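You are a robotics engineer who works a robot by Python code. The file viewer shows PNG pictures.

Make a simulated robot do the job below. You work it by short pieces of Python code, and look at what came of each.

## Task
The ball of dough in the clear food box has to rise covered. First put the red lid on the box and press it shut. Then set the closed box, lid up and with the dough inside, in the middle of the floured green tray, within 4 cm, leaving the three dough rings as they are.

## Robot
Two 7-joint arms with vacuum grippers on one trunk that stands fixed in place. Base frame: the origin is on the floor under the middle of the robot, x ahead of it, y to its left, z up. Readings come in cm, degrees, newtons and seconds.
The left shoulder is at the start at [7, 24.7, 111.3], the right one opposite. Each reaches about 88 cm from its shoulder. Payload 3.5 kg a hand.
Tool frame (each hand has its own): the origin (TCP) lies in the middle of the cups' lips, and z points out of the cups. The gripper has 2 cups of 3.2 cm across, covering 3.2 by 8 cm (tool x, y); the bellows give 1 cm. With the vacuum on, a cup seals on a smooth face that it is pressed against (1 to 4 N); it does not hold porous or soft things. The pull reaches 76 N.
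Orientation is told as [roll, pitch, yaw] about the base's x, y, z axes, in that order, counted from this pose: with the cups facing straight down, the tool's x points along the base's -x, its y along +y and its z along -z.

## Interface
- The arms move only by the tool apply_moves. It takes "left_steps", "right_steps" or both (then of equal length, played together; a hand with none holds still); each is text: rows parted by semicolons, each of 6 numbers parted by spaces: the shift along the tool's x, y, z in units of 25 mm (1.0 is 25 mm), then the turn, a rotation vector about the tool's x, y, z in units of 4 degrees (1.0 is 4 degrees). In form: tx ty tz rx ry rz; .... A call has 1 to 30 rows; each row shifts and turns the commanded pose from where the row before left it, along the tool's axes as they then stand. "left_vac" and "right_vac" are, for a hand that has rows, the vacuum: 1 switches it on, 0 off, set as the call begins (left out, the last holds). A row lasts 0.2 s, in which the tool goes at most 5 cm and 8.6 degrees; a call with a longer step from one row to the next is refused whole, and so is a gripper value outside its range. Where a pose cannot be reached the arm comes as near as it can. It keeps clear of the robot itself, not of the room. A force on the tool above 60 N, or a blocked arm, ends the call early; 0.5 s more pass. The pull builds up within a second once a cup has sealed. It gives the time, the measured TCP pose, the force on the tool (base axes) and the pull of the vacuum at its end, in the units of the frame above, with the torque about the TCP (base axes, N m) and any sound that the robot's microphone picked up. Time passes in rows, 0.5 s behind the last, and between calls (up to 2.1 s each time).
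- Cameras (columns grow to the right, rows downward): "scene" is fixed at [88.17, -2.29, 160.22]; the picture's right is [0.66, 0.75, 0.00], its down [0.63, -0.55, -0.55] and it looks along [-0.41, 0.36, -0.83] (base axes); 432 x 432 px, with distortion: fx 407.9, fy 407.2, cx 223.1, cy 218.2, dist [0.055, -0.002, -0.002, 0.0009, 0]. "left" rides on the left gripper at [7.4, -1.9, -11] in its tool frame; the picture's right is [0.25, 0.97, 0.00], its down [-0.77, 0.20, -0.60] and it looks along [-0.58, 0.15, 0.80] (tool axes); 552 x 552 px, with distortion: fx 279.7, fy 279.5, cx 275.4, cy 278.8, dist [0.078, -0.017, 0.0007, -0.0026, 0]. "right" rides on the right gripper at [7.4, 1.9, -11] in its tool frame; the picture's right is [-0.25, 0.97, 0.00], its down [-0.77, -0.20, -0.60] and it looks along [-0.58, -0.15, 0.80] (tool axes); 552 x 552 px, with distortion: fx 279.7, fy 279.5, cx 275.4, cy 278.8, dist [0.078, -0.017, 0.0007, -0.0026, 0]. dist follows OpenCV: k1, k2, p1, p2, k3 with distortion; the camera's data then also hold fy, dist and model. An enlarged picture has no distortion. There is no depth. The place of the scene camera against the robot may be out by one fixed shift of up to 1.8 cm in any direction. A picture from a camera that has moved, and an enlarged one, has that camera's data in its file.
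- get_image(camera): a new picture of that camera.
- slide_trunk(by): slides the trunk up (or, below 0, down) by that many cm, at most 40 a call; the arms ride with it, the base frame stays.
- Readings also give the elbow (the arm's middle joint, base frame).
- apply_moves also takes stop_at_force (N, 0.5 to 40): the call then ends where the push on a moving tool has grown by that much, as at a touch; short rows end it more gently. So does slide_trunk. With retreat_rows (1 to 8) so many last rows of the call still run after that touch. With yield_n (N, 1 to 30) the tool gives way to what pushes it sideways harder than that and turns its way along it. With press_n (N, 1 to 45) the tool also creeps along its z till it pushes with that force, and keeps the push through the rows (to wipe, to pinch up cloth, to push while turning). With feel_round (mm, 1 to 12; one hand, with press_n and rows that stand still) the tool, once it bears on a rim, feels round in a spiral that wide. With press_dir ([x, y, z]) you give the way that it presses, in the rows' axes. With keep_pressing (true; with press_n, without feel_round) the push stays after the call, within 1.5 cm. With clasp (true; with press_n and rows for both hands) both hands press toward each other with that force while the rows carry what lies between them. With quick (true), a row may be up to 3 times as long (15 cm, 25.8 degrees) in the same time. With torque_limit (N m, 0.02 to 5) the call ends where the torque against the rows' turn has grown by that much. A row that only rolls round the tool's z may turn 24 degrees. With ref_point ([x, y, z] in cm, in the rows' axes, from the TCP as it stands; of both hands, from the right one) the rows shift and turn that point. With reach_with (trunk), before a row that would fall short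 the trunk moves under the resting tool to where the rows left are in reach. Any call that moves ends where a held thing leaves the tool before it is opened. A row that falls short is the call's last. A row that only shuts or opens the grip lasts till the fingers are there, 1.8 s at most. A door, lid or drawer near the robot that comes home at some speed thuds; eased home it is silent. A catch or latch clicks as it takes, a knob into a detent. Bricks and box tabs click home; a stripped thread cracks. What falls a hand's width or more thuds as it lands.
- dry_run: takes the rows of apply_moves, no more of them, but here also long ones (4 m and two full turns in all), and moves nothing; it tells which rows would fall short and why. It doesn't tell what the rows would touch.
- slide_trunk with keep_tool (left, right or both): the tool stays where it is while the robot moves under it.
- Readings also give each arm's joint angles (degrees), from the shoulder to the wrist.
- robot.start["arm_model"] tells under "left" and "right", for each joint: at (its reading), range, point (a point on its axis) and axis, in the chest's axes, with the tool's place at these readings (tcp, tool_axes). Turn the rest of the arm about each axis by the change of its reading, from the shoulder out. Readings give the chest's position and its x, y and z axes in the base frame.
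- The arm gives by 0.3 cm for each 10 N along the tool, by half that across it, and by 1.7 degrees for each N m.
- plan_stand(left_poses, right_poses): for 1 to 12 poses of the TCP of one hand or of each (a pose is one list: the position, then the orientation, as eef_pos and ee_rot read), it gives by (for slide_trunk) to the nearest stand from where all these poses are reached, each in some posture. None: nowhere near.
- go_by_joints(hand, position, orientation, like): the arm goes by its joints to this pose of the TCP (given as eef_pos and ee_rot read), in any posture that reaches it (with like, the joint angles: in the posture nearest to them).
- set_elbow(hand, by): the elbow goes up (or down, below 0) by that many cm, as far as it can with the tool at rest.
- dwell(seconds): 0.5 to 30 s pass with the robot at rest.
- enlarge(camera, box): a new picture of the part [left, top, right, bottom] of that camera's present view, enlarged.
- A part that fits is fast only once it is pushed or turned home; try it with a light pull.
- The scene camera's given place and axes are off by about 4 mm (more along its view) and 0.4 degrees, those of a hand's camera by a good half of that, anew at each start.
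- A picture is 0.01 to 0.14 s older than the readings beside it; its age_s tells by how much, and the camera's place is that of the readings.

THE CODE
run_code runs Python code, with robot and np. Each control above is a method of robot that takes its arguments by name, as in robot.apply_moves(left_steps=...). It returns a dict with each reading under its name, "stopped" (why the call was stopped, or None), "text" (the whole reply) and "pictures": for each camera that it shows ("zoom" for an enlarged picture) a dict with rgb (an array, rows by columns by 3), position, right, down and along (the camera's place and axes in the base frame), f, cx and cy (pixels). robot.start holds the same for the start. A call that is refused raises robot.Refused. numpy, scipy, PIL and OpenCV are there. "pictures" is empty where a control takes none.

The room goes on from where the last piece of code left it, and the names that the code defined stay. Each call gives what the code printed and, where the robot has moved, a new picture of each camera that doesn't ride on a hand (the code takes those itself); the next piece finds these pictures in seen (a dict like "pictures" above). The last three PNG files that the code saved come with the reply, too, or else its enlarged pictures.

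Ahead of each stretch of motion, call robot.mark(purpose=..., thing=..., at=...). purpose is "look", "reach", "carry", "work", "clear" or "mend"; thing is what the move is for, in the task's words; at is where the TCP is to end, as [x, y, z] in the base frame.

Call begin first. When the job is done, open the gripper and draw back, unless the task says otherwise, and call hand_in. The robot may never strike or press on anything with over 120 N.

Request:
begin()

```text
The code runs in /workdir/runs/start0.
t: 0.0
left_eef_pos: [45.72, 44.19, 109.21]
left_ee_rot: [0.0, 0.0, 0.0]
left_force: [0.2, -0.1, 0.8]
left_moment: [0.01, -0.01, 0.0]
left_pull: 0.1
left_joint angles: [149.7, -7.2, -53.1, 103.7, -48.4, -51.4, -6.2]
left_elbow: [26.52, 22.56, 141.34]
right_eef_pos: [50.95, 0.6, 107.39]
right_ee_rot: [0.0, 0.0, 0.1]
right_force: [0.3, 0.1, 0.3]
right_moment: [0.01, -0.02, 0.02]
right_pull: 0.0
right_joint angles: [132.0, -0.4, 67.9, 81.4, 75.3, -44.8, -10.7]
right_elbow: [34.41, -21.41, 134.19]
trunk travel left (down, up): [-60.9, 23.1]
chest position: [0.05, -0.03, 111.29]
chest axes: [[1.0, 0.0004, -0.0002], [-0.0004, 1.0, -0.0001], [0.0002, 0.0001, 1.0]]
at 0 s; pictures: scene
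```

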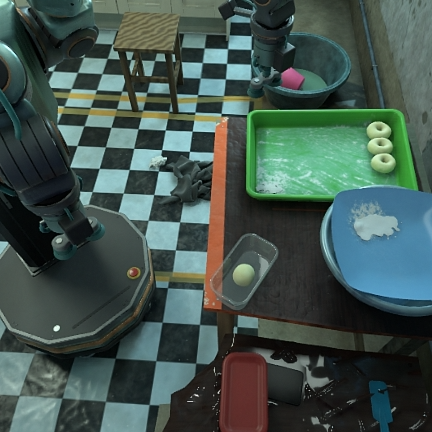

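```python
from PIL import Image
import cv2
print(robot.start.keys())
print(robot.start['text'])
print(robot.start['arm_model'])
S=robot.get_image(camera='scene')['pictures']['scene']
print({k:v for k,v in S.items() if k!='rgb'})
L=robot.get_image(camera='left')['pictures']['left']
R=robot.get_image(camera='right')['pictures']['right']
for n,p in (('L',L),('R',R)):
    print({k:v for k,v in p.items() if k!='rgb'})
    Image.fromarray(p['rgb']).resize((1104,1104),Image.LANCZOS).save(n+'0.png')
Image.fromarray(S['rgb']).resize((1296,1296),Image.LANCZOS).save('S0.png')
S0,L0,R0=S,L,R
```

```text
dict_keys(['stopped', 'text', 't', 'left_eef_pos', 'left_ee_rot', 'left_force', 'left_moment', 'left_pull', 'left_joint angles', 'left_elbow', 'right_eef_pos', 'right_ee_rot', 'right_force', 'right_moment', 'right_pull', 'right_joint angles', 'right_elbow', 'trunk travel left (down, up)', 'chest position', 'chest axes', 'pictures', 'arm_model'])
t: 0.0
left_eef_pos: [45.72, 44.19, 109.21]
left_ee_rot: [0.0, 0.0, 0.0]
left_force: [0.2, -0.1, 0.8]
left_moment: [0.01, -0.01, 0.0]
left_pull: 0.1
left_joint angles: [149.7, -7.2, -53.1, 103.7, -48.4, -51.4, -6.2]
left_elbow: [26.52, 22.56, 141.34]
right_eef_pos: [50.95, 0.6, 107.39]
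right_ee_rot: [0.0, 0.0, 0.1]
right_force: [0.3, 0.1, 0.3]
right_moment: [0.01, -0.02, 0.02]
right_pull: 0.0
right_joint angles: [132.0, -0.4, 67.9, 81.4, 75.3, -44.8, -10.7]
right_elbow: [34.41, -21.41, 134.19]
trunk travel left (down, up): [-60.9, 23.1]
chest position: [0.05, -0.03, 111.29]
chest axes: [[1.0, 0.0004, -0.0002], [-0.0004, 1.0, -0.0001], [0.0002, 0.0001, 1.0]]
{'left': {'at': [149.73, -7.16, -53.09, 103.71, -48.38, -51.36, -6.25], 'range': [[-66.0, 170.0], [-23.0, 147.0], [-147.0, 147.0], [2.0, 144.0], [-84.0, 84.0], [-115.0, 115.0], [-172.0, 172.0]], 'point': [[6.98, 17.41, 0.01], [6.98, 24.66, 0.01], [12.34, 23.32, 9.2], [26.62, 22.67, 29.95], [39.66, 43.37, 21.79], [45.7, 44.04, 16.94], [45.7, 44.05, 11.44]], 'axis': [[0.0, -1.0, -0.0001], [-0.8637, -0.0001, 0.504], [-0.5001, 0.1247, -0.8569], [-0.6529, 0.5958, 0.4677], [0.6207, 0.0669, 0.7812], [0.109, -0.994, -0.0015], [-0.0001, -0.0015, 1.0]], 'slides': [False, False, False, False, False, False, False], 'tcp': [45.7, 44.07, -2.06], 'tool_axes': [[-1.0, -0.0002, -0.0001], [-0.0002, 1.0, 0.0015], [0.0001, 0.0015, -1.0]]}, 'right': {'at': [132.02, -0.41, 67.91, 81.38, 75.26, -44.8, -10.7], 'range': [[-66.0, 170.0], [-23.0, 147.0], [-147.0, 147.0], [2.0, 144.0], [-84.0, 84.0], [-115.0, 115.0], [-172.0, 172.0]], 'point': [[6.98, -17.43, 0.01], [6.98, -24.68, 0.01], [14.94, -24.61, 7.18], [34.29, -21.55, 23.04], [45.55, 1.53, 20.62], [50.93, 0.52, 15.1], [50.93, 0.52, 9.6]], 'axis': [[0.0, -1.0, -0.0001], [0.6695, 0.0001, -0.7428], [0.7428, 0.0071, 0.6695], [-0.6224, 0.376, 0.6865], [-0.6974, 0.1319, -0.7045], [-0.1854, -0.9827, -0.0005], [-0.0001, 0.0005, -1.0]], 'slides': [False, False, False, False, False, False, False], 'tcp': [50.93, 0.52, -3.9], 'tool_axes': [[-1.0, -0.0003, 0.0001], [-0.0003, 1.0,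 0.0005], [-0.0001, 0.0005, -1.0]]}}
{'position': array([ 88.17,  -2.29, 160.22]), 'right': array([0.6613, 0.7501, 0.    ]), 'down': array([ 0.6258, -0.5517, -0.5514]), 'along': array([-0.4136,  0.3646, -0.8342]), 'f': 407.9, 'cx': 223.1, 'cy': 218.2, 'fy': 407.2, 'dist': array([ 0.055 , -0.002 , -0.002 ,  0.0009,  0.    ]), 'model': 'radial', 'age_s': 0.101}
{'position': array([ 38.12,  42.  , 120.21]), 'right': array([-0.2521,  0.9677,  0.0023]), 'down': array([0.7711, 0.1995, 0.6047]), 'along': array([ 0.5847,  0.1542, -0.7965]), 'f': 279.7, 'cx': 275.4, 'cy': 278.8, 'fy': 279.5, 'dist': array([ 0.078 , -0.017 ,  0.0007, -0.0026,  0.    ]), 'model': 'radial', 'age_s': 0.093}
{'position': array([ 43.52,   2.48, 118.37]), 'right': array([2.518e-01, 9.678e-01, 3.000e-04]), 'down': array([ 0.7712, -0.2008,  0.6041]), 'along': array([ 0.5847, -0.1519, -0.7969]), 'f': 279.7, 'cx': 275.4, 'cy': 278.8, 'fy': 279.5, 'dist': array([ 0.078 , -0.017 ,  0.0007, -0.0026,  0.    ]), 'model': 'radial', 'age_s': 0.103}
at 0 s; pictures: L0.png, R0.png, S0.png
```

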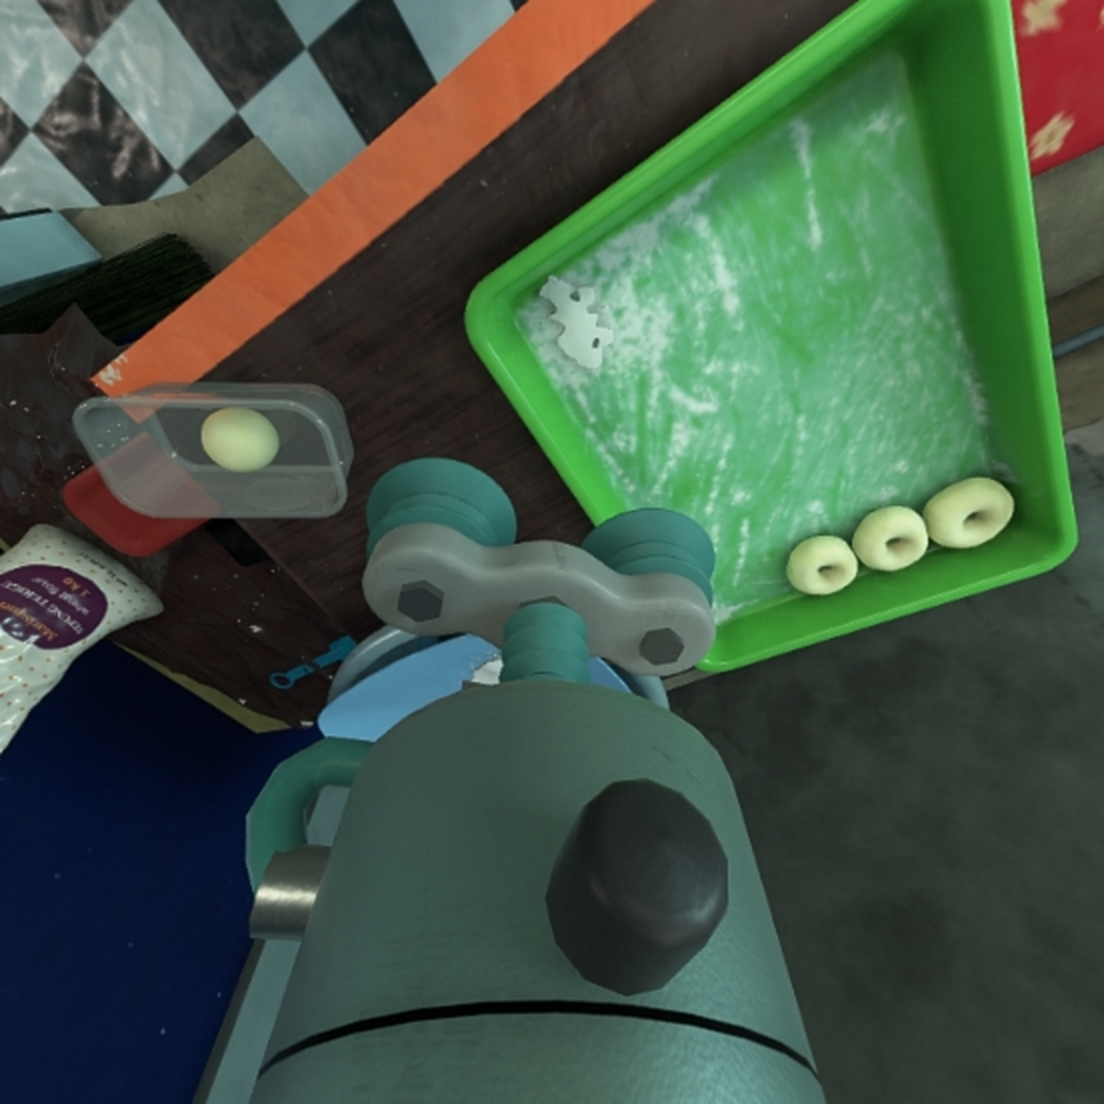

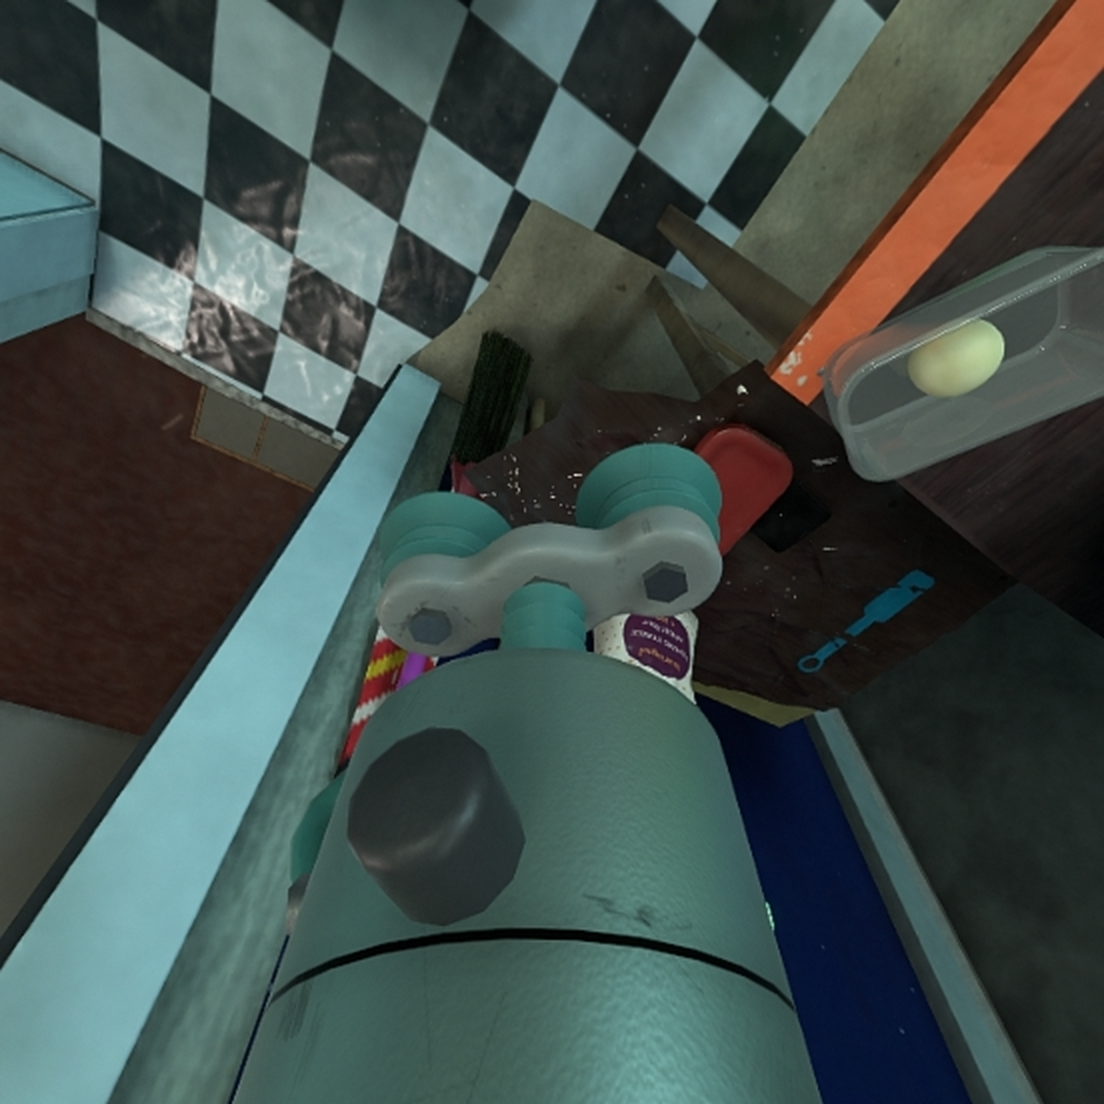

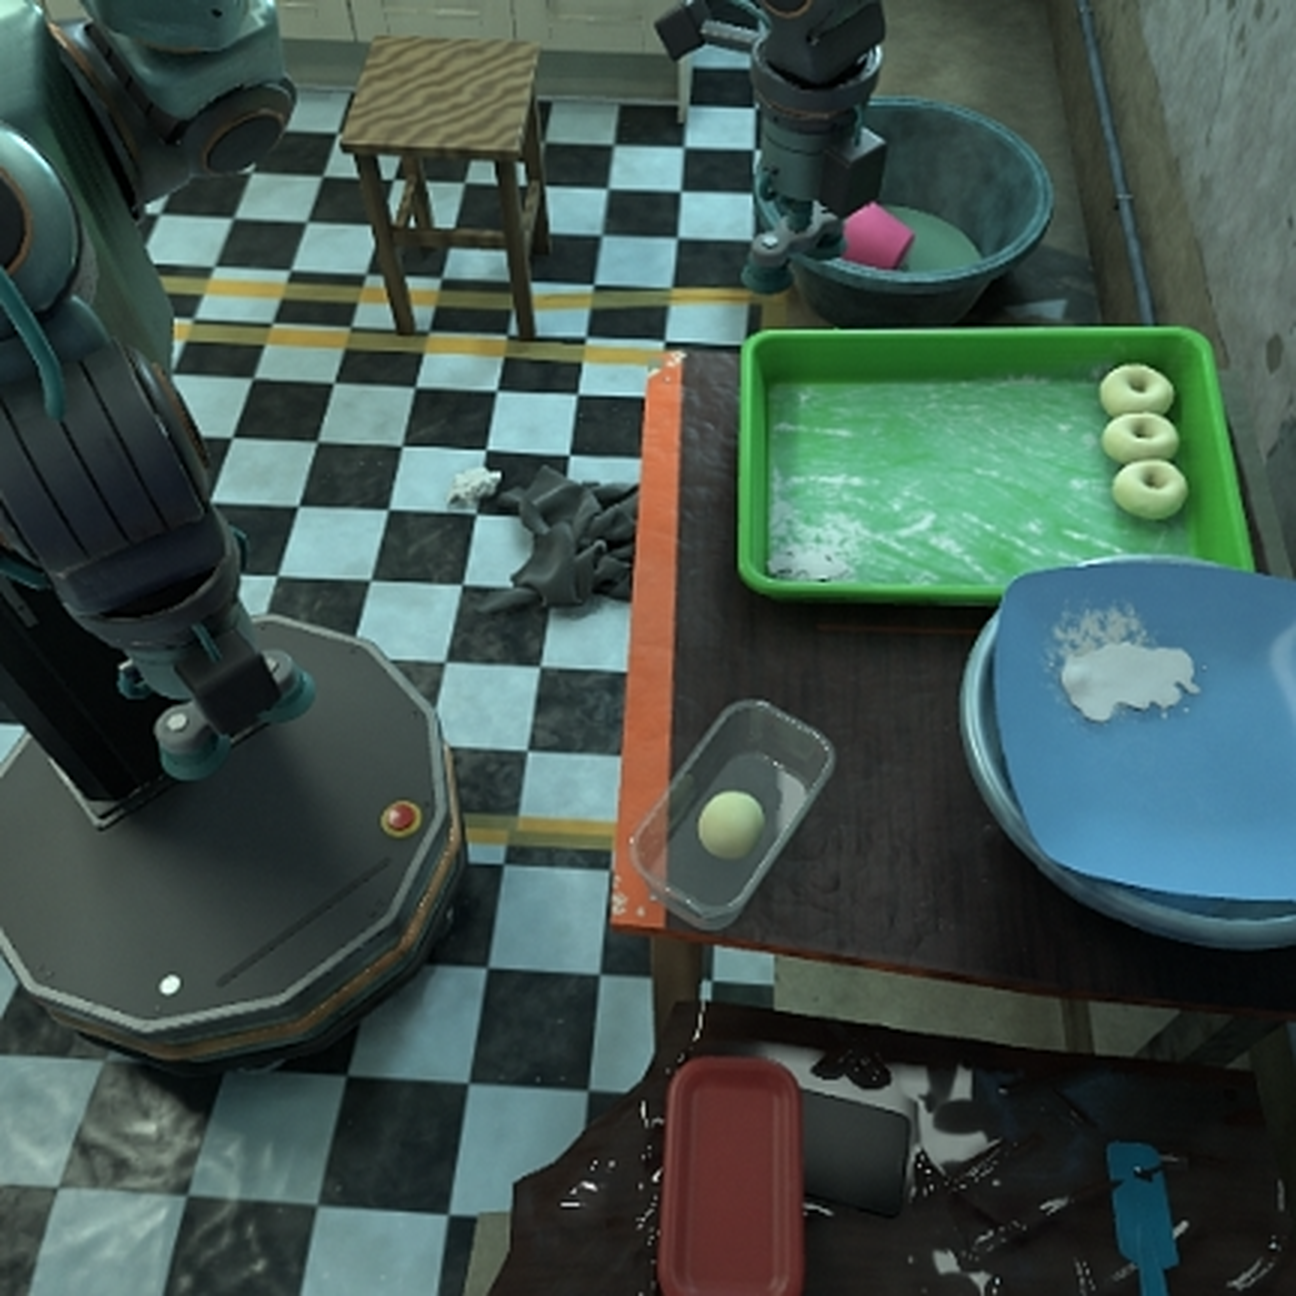

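```python
def zoom(cam,box,name=None):
    p=robot.enlarge(camera=cam,box=box)['pictures']['zoom']
    if name: Image.fromarray(p['rgb']).save(name+'.png')
    return p
ZSl=zoom('scene',[205,332,305,432],'ZSl')
print({k:(v if k!='rgb' else v.shape) for k,v in ZSl.items()})
ZRl=zoom('right',[330,195,425,290],'ZRl')
print({k:(v if k!='rgb' else v.shape) for k,v in ZRl.items()})
ZLl=zoom('left',[20,180,140,300],'ZLl')
```

```text
{'position': array([ 88.17,  -2.29, 160.22]), 'right': array([0.6613, 0.7501, 0.    ]), 'down': array([ 0.6258, -0.5517, -0.5514]), 'along': array([-0.4136,  0.3646, -0.8342]), 'f': 1771.2, 'cx': 78.4, 'cy': -490.1, 'age_s': 0.101, 'rgb': (432, 432, 3)}
{'position': array([ 43.52,   2.48, 118.37]), 'right': array([2.518e-01, 9.678e-01, 3.000e-04]), 'down': array([ 0.7712, -0.2008,  0.6041]), 'along': array([ 0.5847, -0.1519, -0.7969]), 'f': 1636.1, 'cx': -313.3, 'cy': 486.4, 'age_s': 0.103, 'rgb': (552, 552, 3)}
at 0 s; pictures: ZSl.png, ZRl.png, ZLl.png
```

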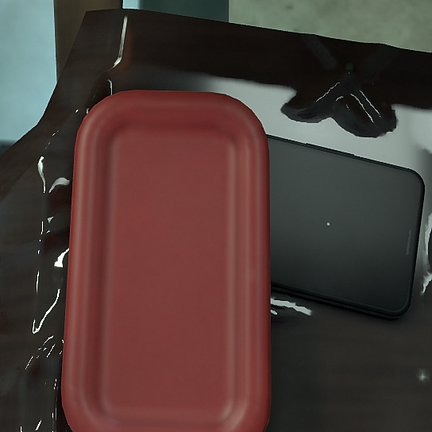

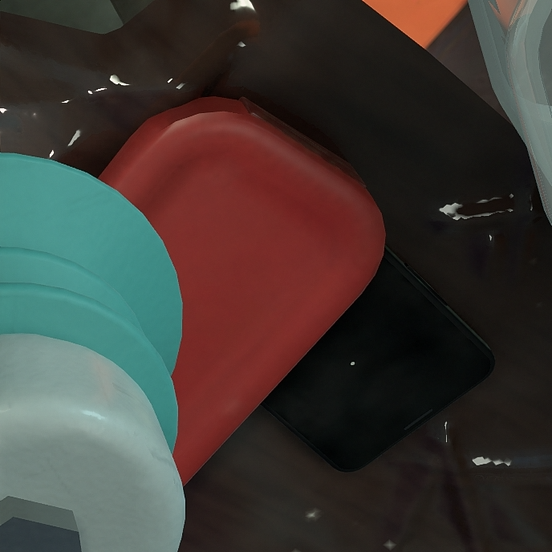

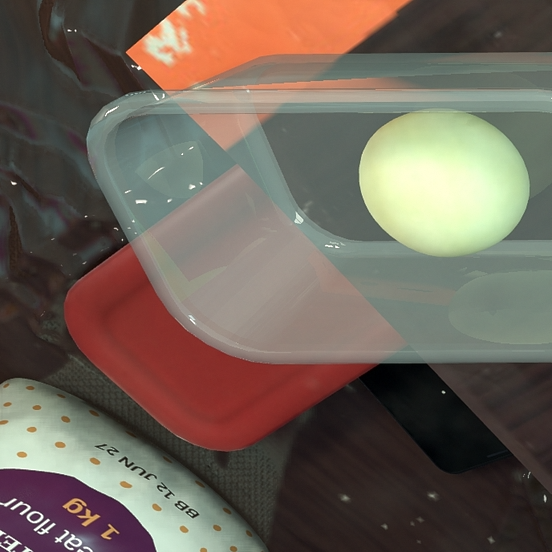

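```python
def save(p,name,s=2):
    im=Image.fromarray(p['rgb']); im=im.resize((im.width*s,im.height*s),Image.LANCZOS); im.save(name+'.png')
ZSb=zoom('scene',[198,225,288,315]); save(ZSb,'ZSb')
ZRb=zoom('right',[392,100,552,260]); save(ZRb,'ZRb')
ZLb=zoom('left',[28,145,188,305]); save(ZLb,'ZLb')
```

```text
at 0 s; pictures: ZSb.png, ZRb.png, ZLb.png
```

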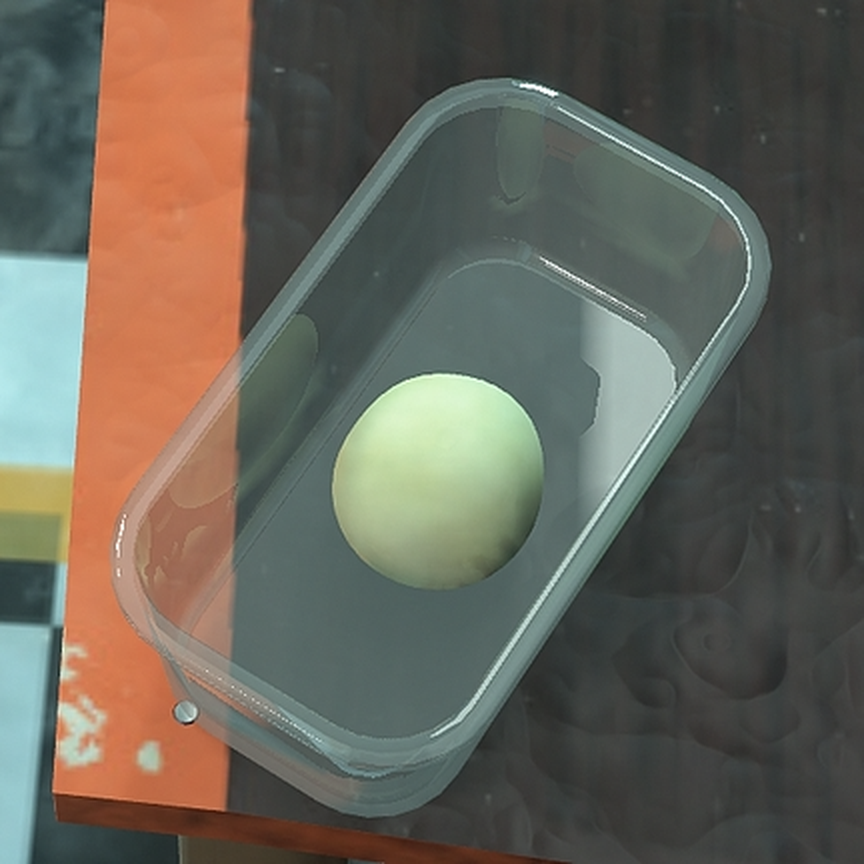

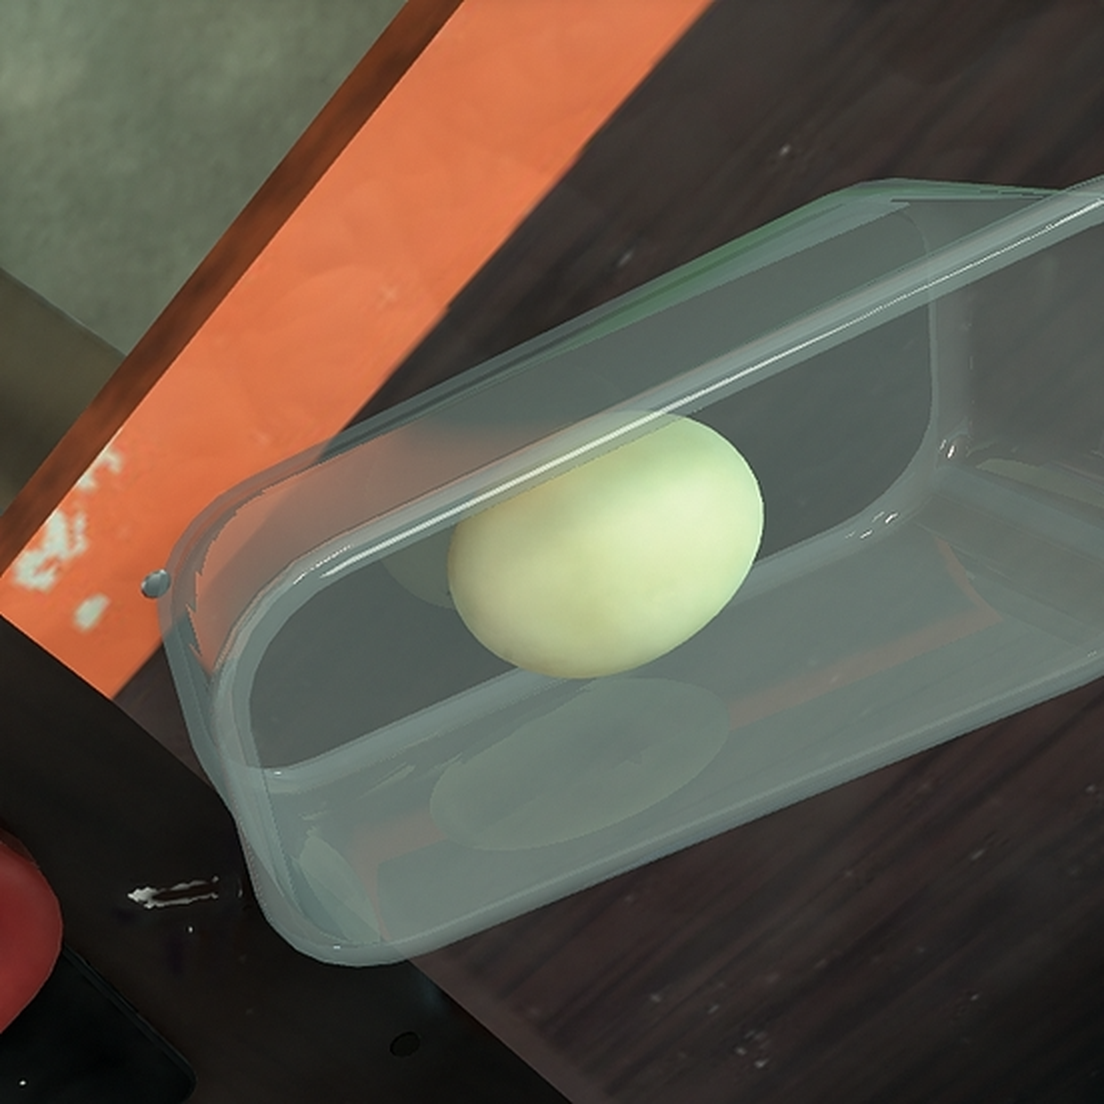

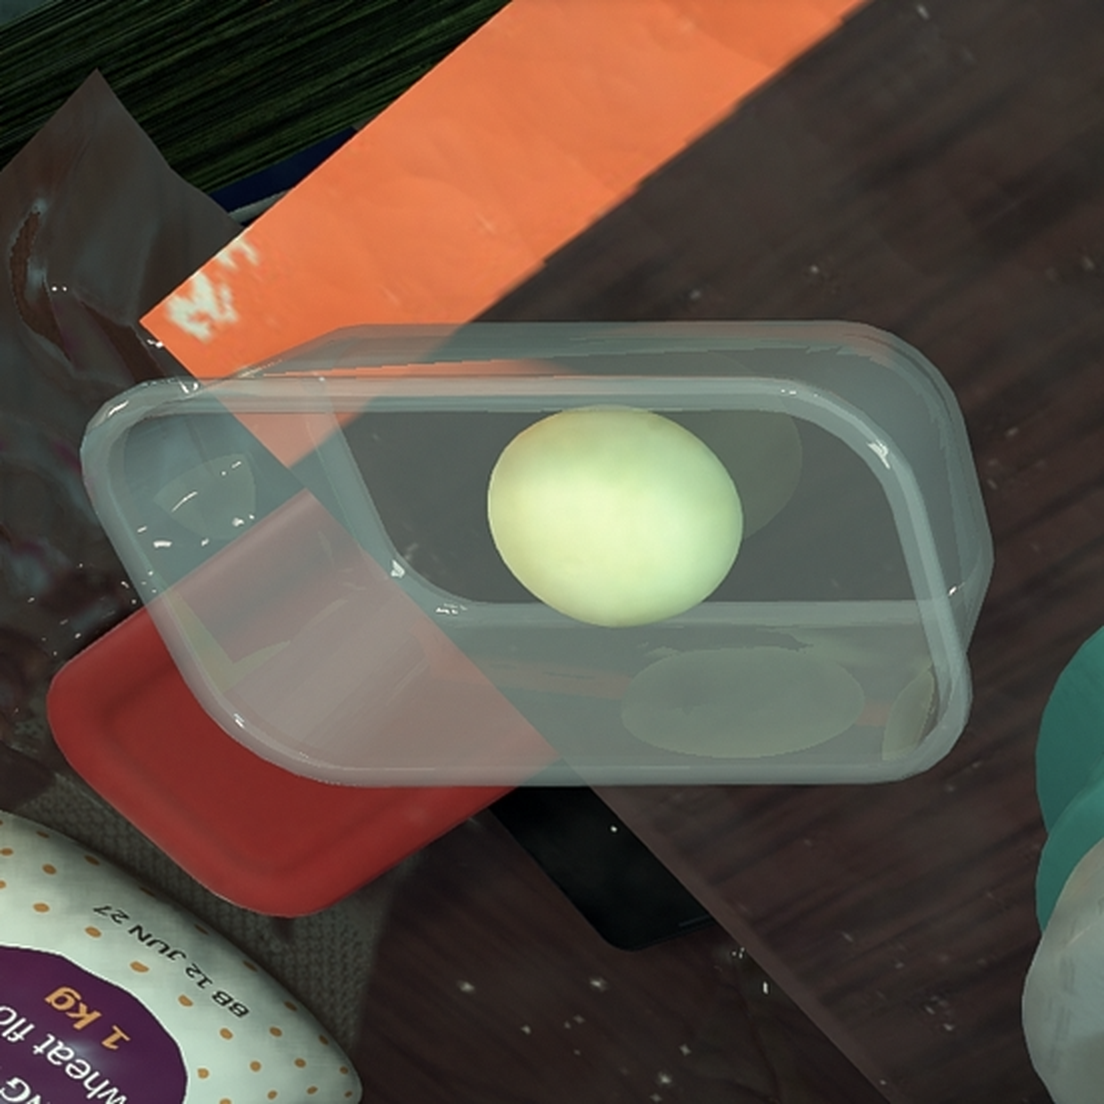

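```python
from scipy.optimize import least_squares
from scipy.spatial.transform import Rotation as Rot
def K(p): return np.array([[p['f'],0,p['cx']],[0,p.get('fy',p['f']),p['cy']],[0,0,1.]])
def Rc(p):
    M=np.array([p['right'],p['down'],p['along']],float); u,s,vt=np.linalg.svd(M); return u@vt
def ray(p,uv,s=1):
    uv=(np.array(uv,float)+.5)/s-.5
    d=p.get('dist',None)
    x=cv2.undistortPoints(uv.reshape(-1,1,2),K(p),None if d is None else np.array(d,float)).reshape(2)
    v=Rc(p).T@np.r_[x,1]; return np.array(p['position'],float),v/np.linalg.norm(v)
def proj(p,P,s=1):
    P=np.atleast_2d(P).astype(float); X=(P-p['position'])@Rc(p).T
    d=p.get('dist',None)
    uv=cv2.projectPoints(X,np.zeros(3),np.zeros(3),K(p),None if d is None else np.array(d,float))[0].reshape(-1,2)
    return (uv+.5)*s-.5
def tri(*rs):
    A=np.zeros((3,3));b=np.zeros(3)
    for o,v in rs:
        M=np.eye(3)-np.outer(v,v);A+=M;b+=M@o
    P=np.linalg.solve(A,b)
    return P,[round(float(np.linalg.norm(np.cross(P-o,v))),2) for o,v in rs]
def onz(r,z):
    o,v=r; return o+v*(z-o[2])/v[2]
np.set_printoptions(precision=2,suppress=True)
F={'corner':[(ZLb,(140,321),2),(ZSb,(53,793),2)],
'tape':[(ZLb,(288,466),2),(ZRb,(110,699),2),(ZSb,(226,811),2)],
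'spot':[(ZRb,(91,612),2),(ZSb,(150,756),2)],
'dough':[(ZLb,(615,516),2),(ZRb,(606,544),2),(ZSb,(438,480),2)],
'phonedot':[(ZLl,(443,393),1),(ZRl,(352,363),1),(ZSl,(328,224),1)],
'screw':[(ZRb,(156,583),2),(ZSb,(185,712),2)],
'ring1':[(L0,(829,573),2),(S0,(1155,482),3)],
'ring3':[(L0,(975,516),2),(S0,(1138,385),3)],
}
for k,v in F.items():
    rs=[ray(*a) for a in v]
    print(k,*tri(*rs), '| first two',*tri(*rs[:2]))
```

```text
corner [61.45 14.84 79.13] [0.73, 0.73] | first two [61.45 14.84 79.13] [0.73, 0.73]
tape [64.22 17.04 78.59] [0.57, 0.54, 1.04] | first two [63.95 16.51 78.64] [0.05, 0.05]
spot [62.39 17.16 77.57] [0.67, 0.67] | first two [62.39 17.16 77.57] [0.67, 0.67]
dough [62.26 25.12 80.88] [0.61, 0.45, 0.97] | first two [61.94 24.59 81.01] [0.06, 0.06]
phonedot [81.83 18.46 67.65] [0.54, 0.56, 1.03] | first two [81.51 17.96 67.72] [0.14, 0.14]
screw [62.11 18.46 77.52] [0.65, 0.65] | first two [62.11 18.46 77.52] [0.65, 0.65]
ring1 [62.73 74.57 80.66] [0.35, 0.35] | first two [62.73 74.57 80.66] [0.35, 0.35]
ring3 [54.61 83.1  80.28] [0.45, 0.45] | first two [54.61 83.1  80.28] [0.45, 0.45]
at 0 s; pictures: none, as the robot has not moved
```

```python
def is_scene(p): return abs(p['position'][2]-160.22)<3 and abs(p['position'][0]-88.17)<3
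def res(x):
    r=[]
    for k,v in F.items():
        rs=[]
        for a in v:
            o,d=ray(*a)
            if is_scene(a[0]): o=o+x[:3]; d=Rot.from_rotvec(np.radians(x[3:6])).apply(d)
            rs.append((o,d))
        P,_=tri(*rs)
        w=0.3 if k.startswith('ring') else 1
        for o,d in rs: r+=list(np.cross(P-o,d)*w/0.1)
    return np.r_[r,x[:3]/1.1,x[3:]/0.3]
sol=least_squares(res,np.zeros(6)); print(sol.x,sol.cost)
SX=sol.x
def fix(p):
    q=dict(p); q['position']=np.array(p['position'])+SX[:3]
    r=Rot.from_rotvec(np.radians(SX[3:]))
    for k in('right','down','along'): q[k]=r.apply(np.array(p[k],float))
    return q
for k,v in F.items():
    rs=[ray(fix(a[0]) if is_scene(a[0]) else a[0],*a[1:]) for a in v]
    print(k,*tri(*rs))
ZSt=zoom('scene',[236,70,432,266]); save(ZSt,'ZSt',3)
def enh(p,name,s=2,g=0.6):
    a=(255*(p['rgb']/255.)**g).astype(np.uint8)
    im=Image.fromarray(a); im.resize((im.width*s,im.height*s),Image.LANCZOS).save(name+'.png')
enh(ZSl,'ZSl',3); enh(ZRl,'ZRl',2)
```

```text
[-0.46 -1.43  0.27 -0.06  0.08  0.04] 4.047475573907619
corner [61.18 13.98 78.71] [0.03, 0.03]
tape [63.95 16.52 78.65] [0.05, 0.06, 0.02]
spot [61.89 16.11 78.63] [0.01, 0.01]
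dough [61.95 24.59 80.99] [0.05, 0.06, 0.01]
phonedot [81.55 17.96 67.67] [0.13, 0.15, 0.02]
screw [61.62 17.37 78.61] [0.01, 0.01]
ring1 [62.14 73.49 81.17] [0.17, 0.17]
ring3 [54.1  81.59 81.12] [0.01, 0.01]
at 0 s; pictures: ZSt.png, ZSl.png, ZRl.png
```

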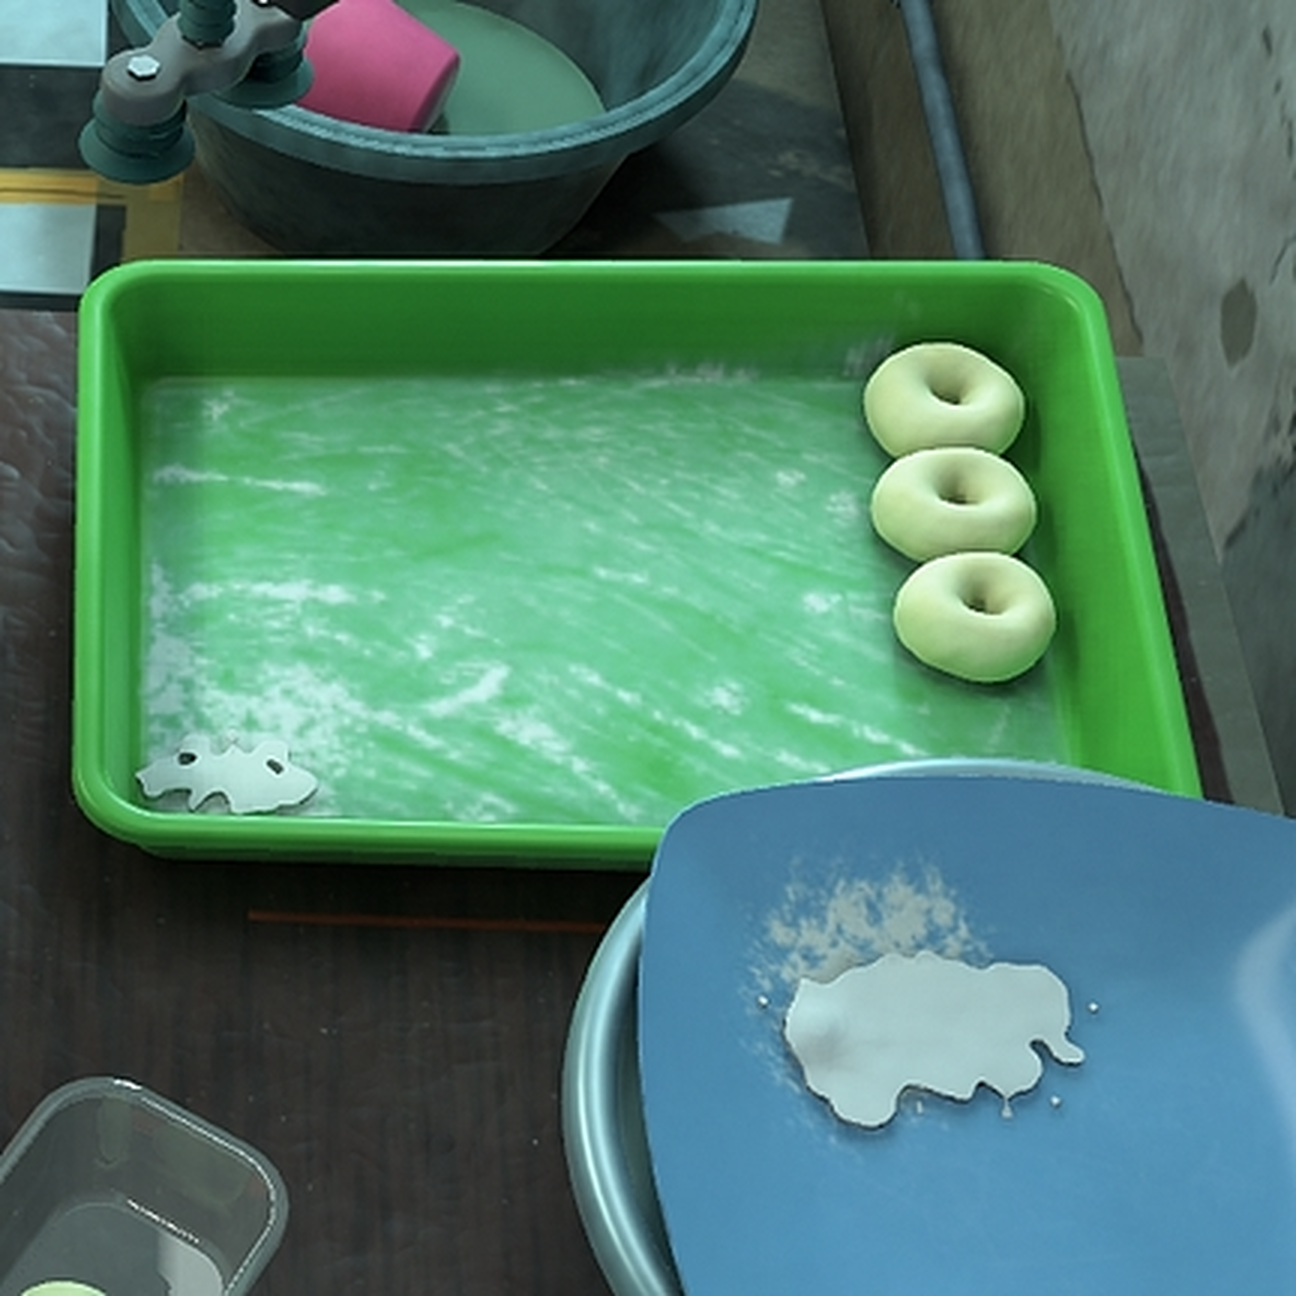

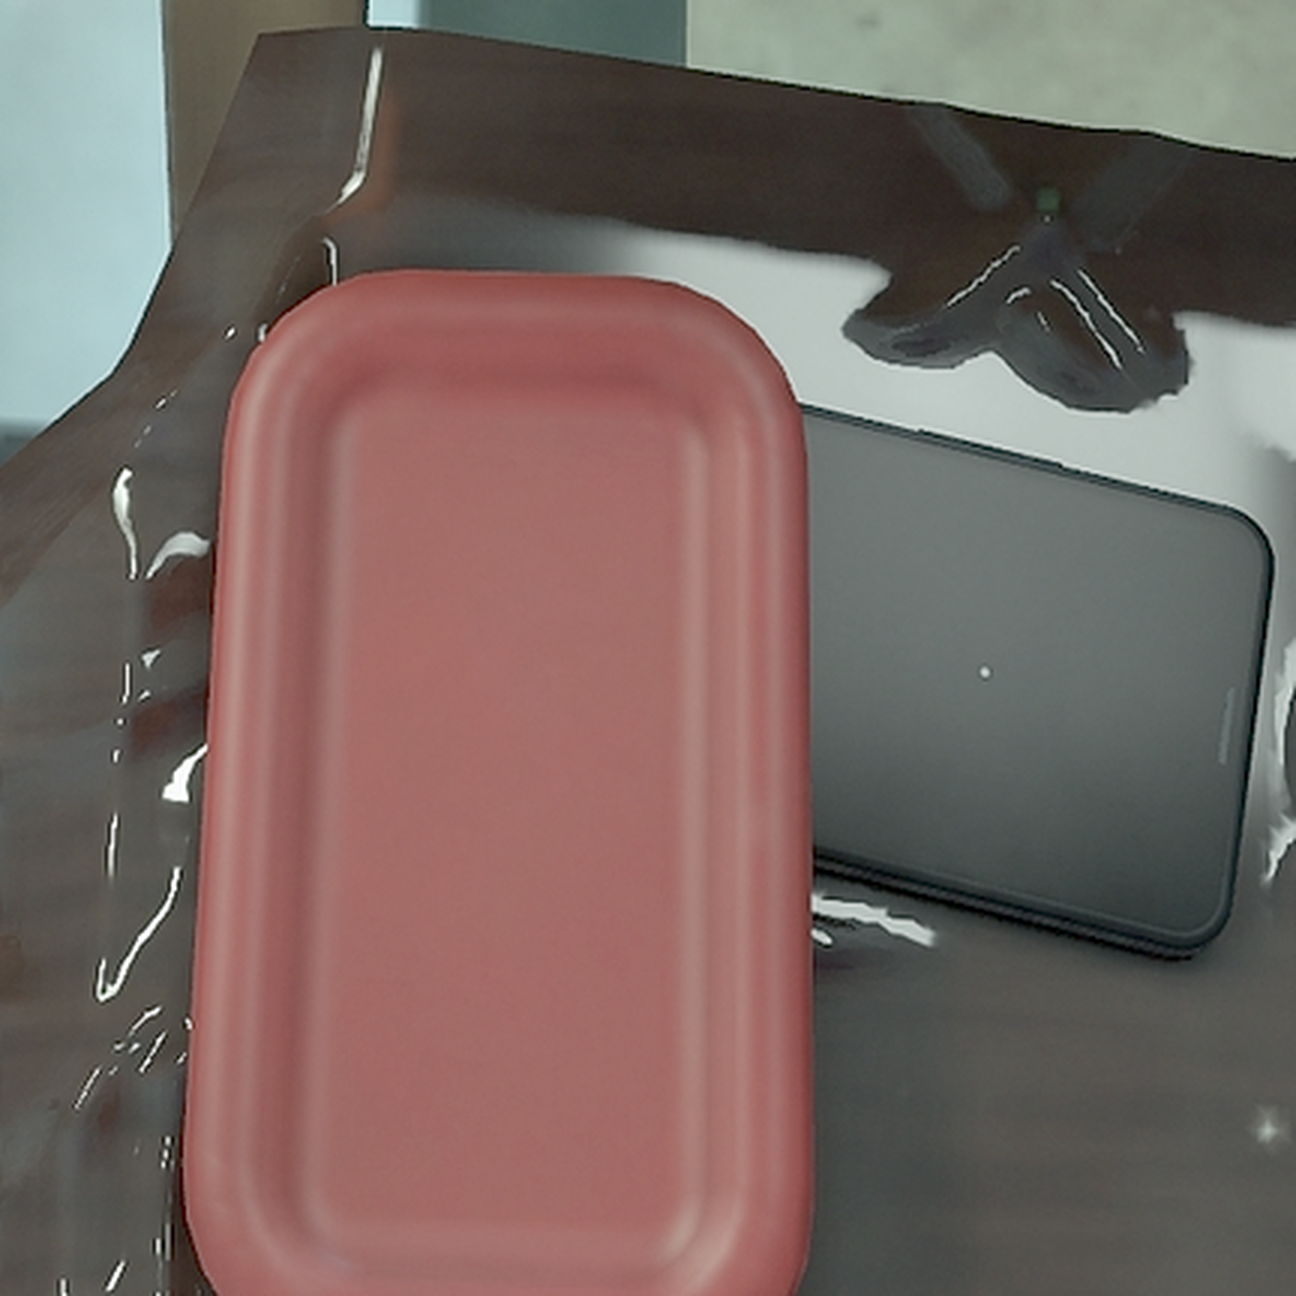

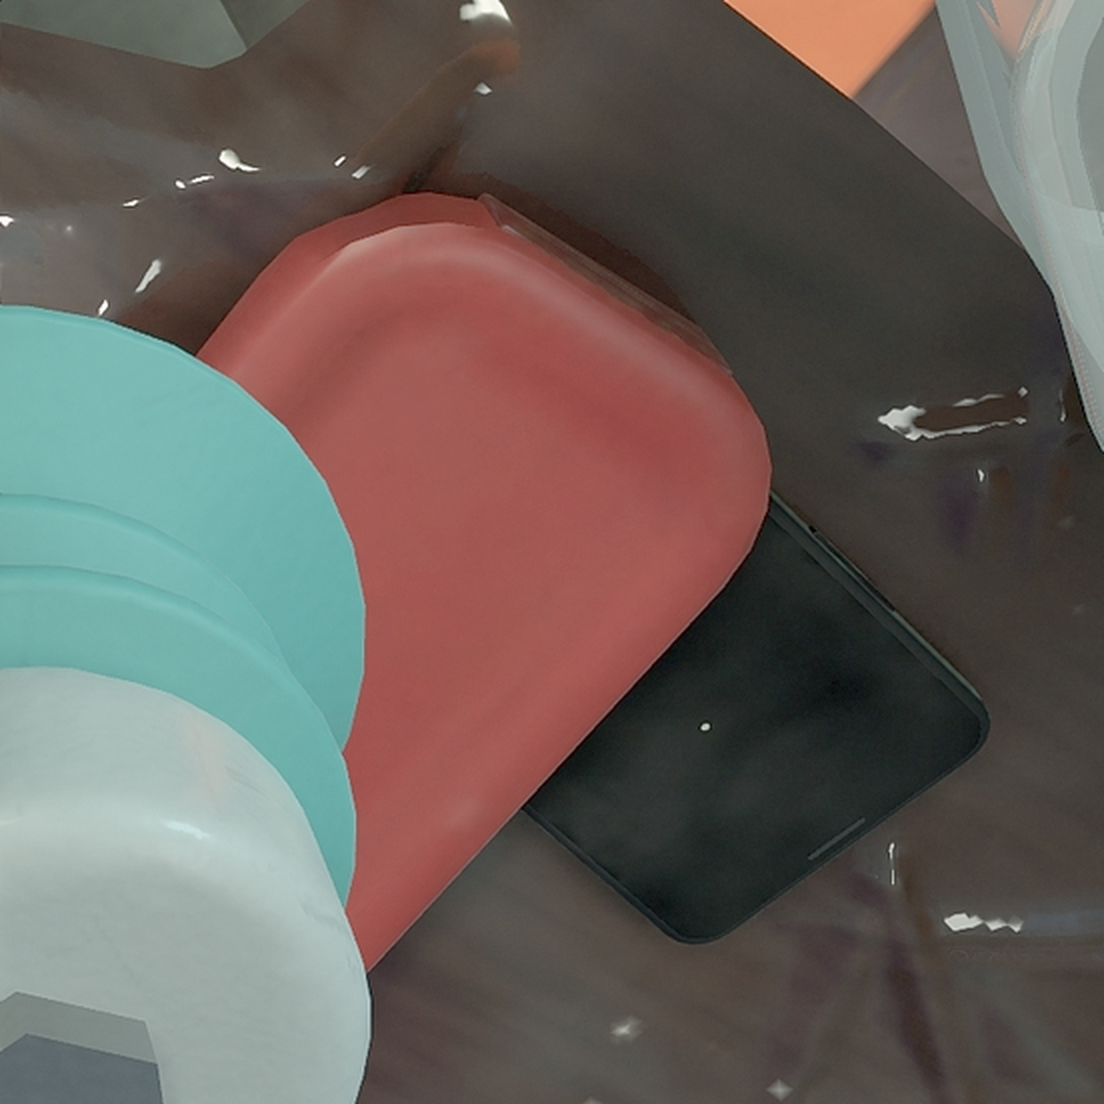

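```python
Z1=zoom('right',[355,200,405,250]); enh(Z1,'Z1',2,0.5)
Z2=zoom('left',[25,205,115,295]); enh(Z2,'Z2',2,0.6)
Z3=zoom('scene',[215,340,275,400]); enh(Z3,'Z3',2,0.6)
```

```text
at 0 s; pictures: Z1.png, Z2.png, Z3.png
```

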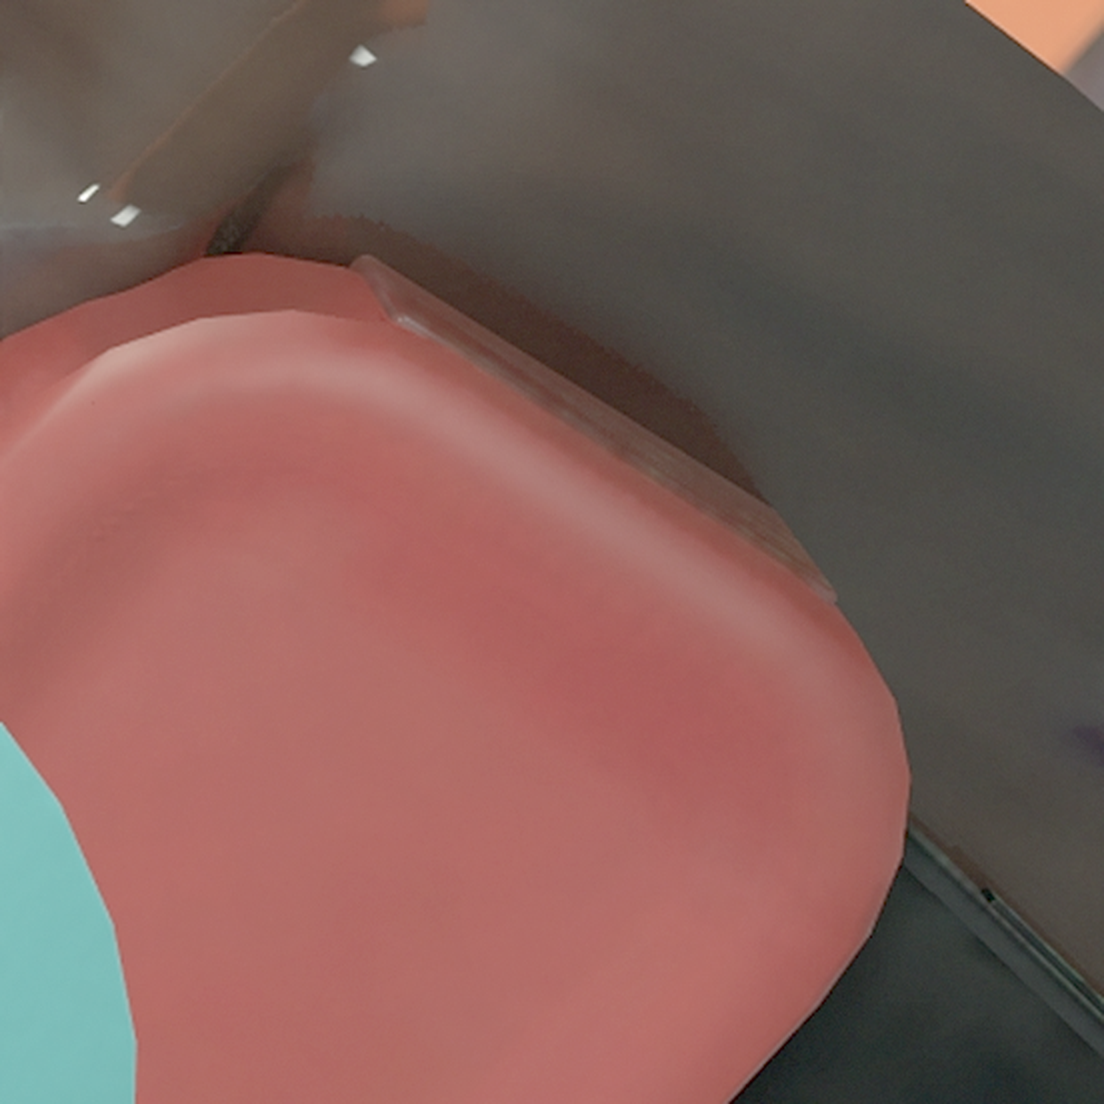

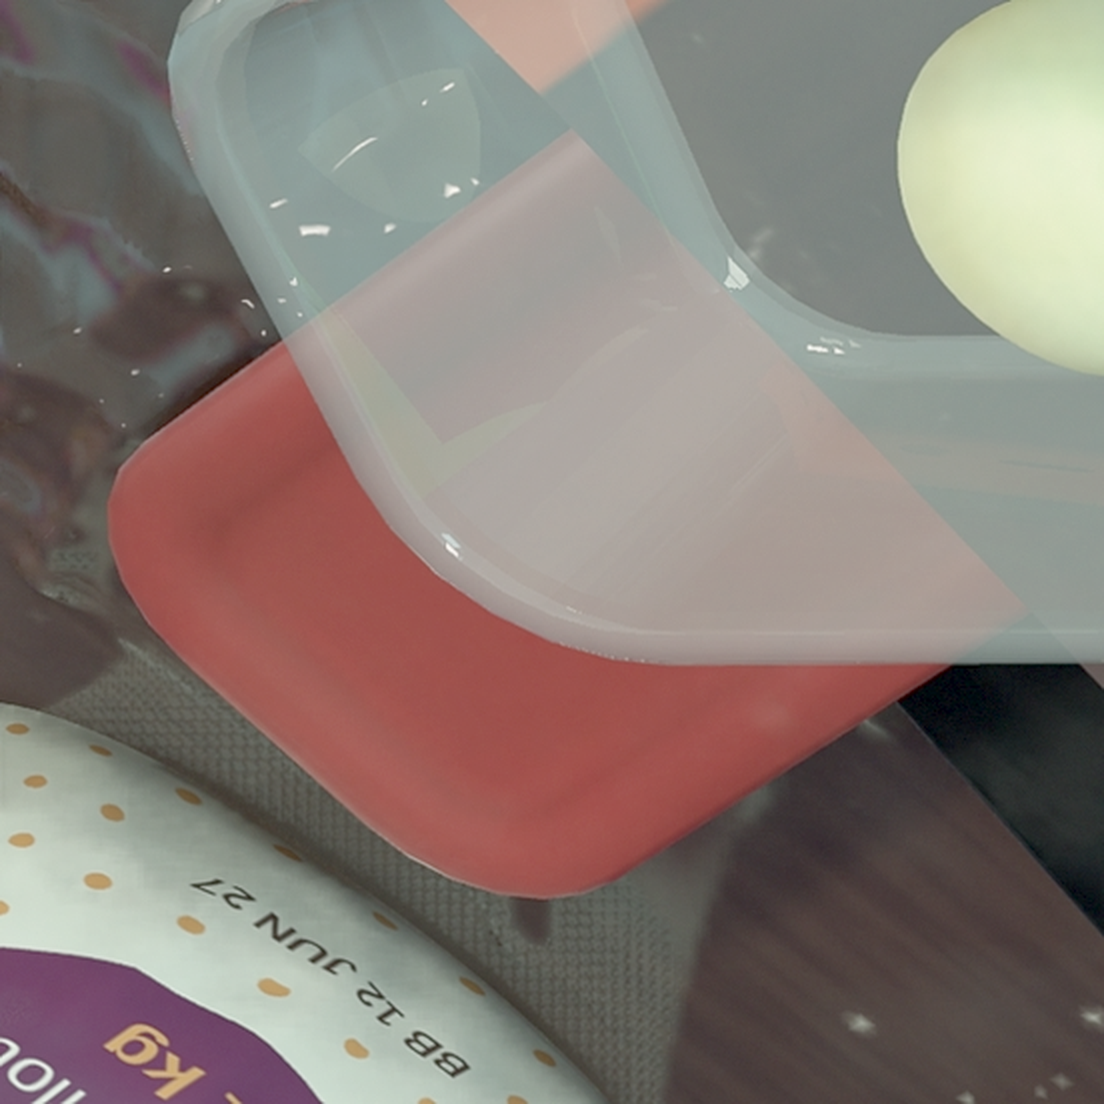

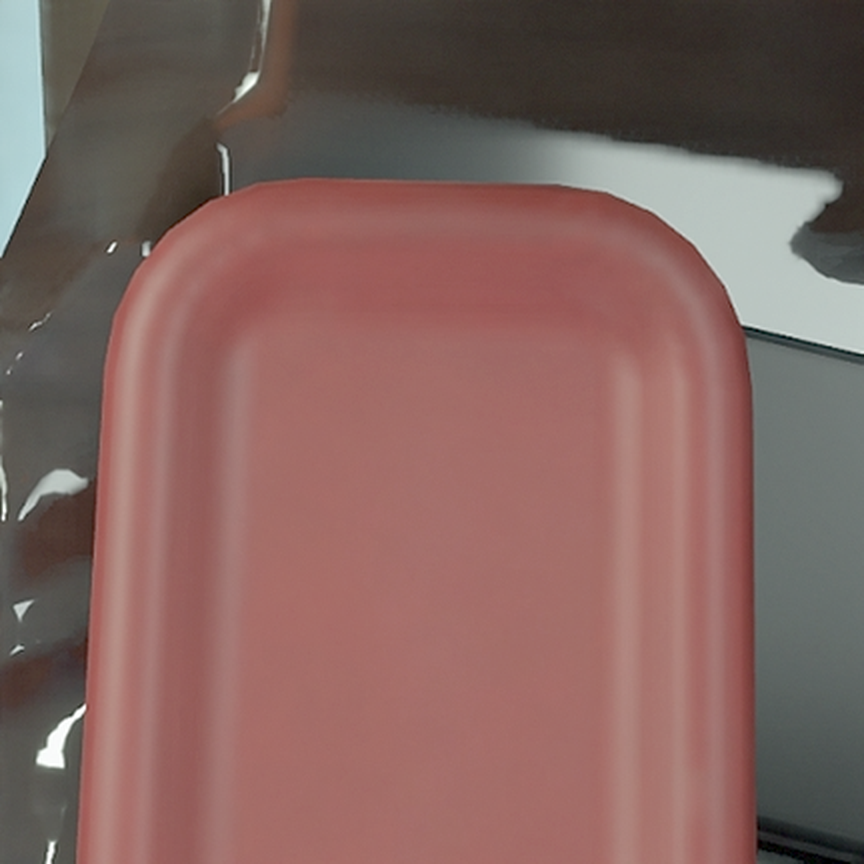

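```python
def rrect(L,W,r,n=12):
    pts=[]
    for sx,sy,a0 in((1,1,0),(-1,1,90),(-1,-1,180),(1,-1,270)):
        for a in np.radians(np.linspace(a0,a0+90,n)):
            pts.append([sx*(L/2-r)+r*np.cos(a),sy*(W/2-r)+r*np.sin(a)])
    return np.array(pts)
def sdf(q,L,W,r):
    d=np.abs(q)-[L/2-r,W/2-r]
    return np.linalg.norm(np.maximum(d,0),axis=-1)+np.minimum(d.max(-1),0)-r
# outer rim points of the box (2x pictures)
BP=[(fix(ZSb),[(500,79),(455,89),(417,112),(370,171),(300,266),(200,402),(135,490),(113,540),(112,575),(122,612),(560,93),(640,133),(720,175),(755,210),(771,260),(765,305),(740,349)]),
(ZRb,[(1100,175),(1062,190),(1100,681),(900,763),(700,845),(500,926),(410,960),(360,966),(310,958),(268,920),(250,875)]),
(ZLb,[(140,383),(105,403),(82,440),(82,470),(100,520),(140,596),(185,677),(230,735),(290,773),(340,785),(500,785),(700,785),(890,781),(935,770),(965,735),(971,695)])]
def resb(x):
    cx,cy,z,yaw,L,W,r=x; c,s=np.cos(np.radians(yaw)),np.sin(np.radians(yaw)); out=[]
    for p,uvs in BP:
        for uv in uvs:
            P=onz(ray(p,uv,2),z)[:2]-[cx,cy]
            out.append(sdf(np.array([c*P[0]+s*P[1],-s*P[0]+c*P[1]]),L,W,r))
    return np.array(out)
sb=least_squares(resb,[62,24.6,85,105,16,9,2]); print(sb.x,np.abs(sb.fun).max(),sb.fun)
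def redmask(p,t=0.43):
    a=p['rgb'].astype(float); a=cv2.GaussianBlur(a,(0,0),0.8)
    return (a[...,0]-0.5*(a[...,1]+a[...,2]))
ims=[]
for p in (ZSl,ZRl,Z2):
    m=redmask(p); ims.append(cv2.resize(np.clip(m*2.5,0,255).astype(np.uint8),(552,552)))
Image.fromarray(np.hstack(ims)).save('m.png')
```

```text
[ 62.    24.68  84.51 105.26  16.38   9.13   2.78] 0.14595043168291078 [-0.   -0.03 -0.02 -0.   -0.01 -0.01 -0.01 -0.03 -0.03 -0.   -0.07  0.
  0.05  0.03 -0.04 -0.04 -0.02  0.07  0.11  0.02 -0.02 -0.05 -0.1  -0.13
 -0.12 -0.05 -0.02  0.04 -0.01 -0.03  0.01 -0.01 -0.01  0.01 -0.01  0.1
  0.15  0.06  0.02  0.07  0.05  0.13  0.04 -0.07]
at 0 s; pictures: m.png
```

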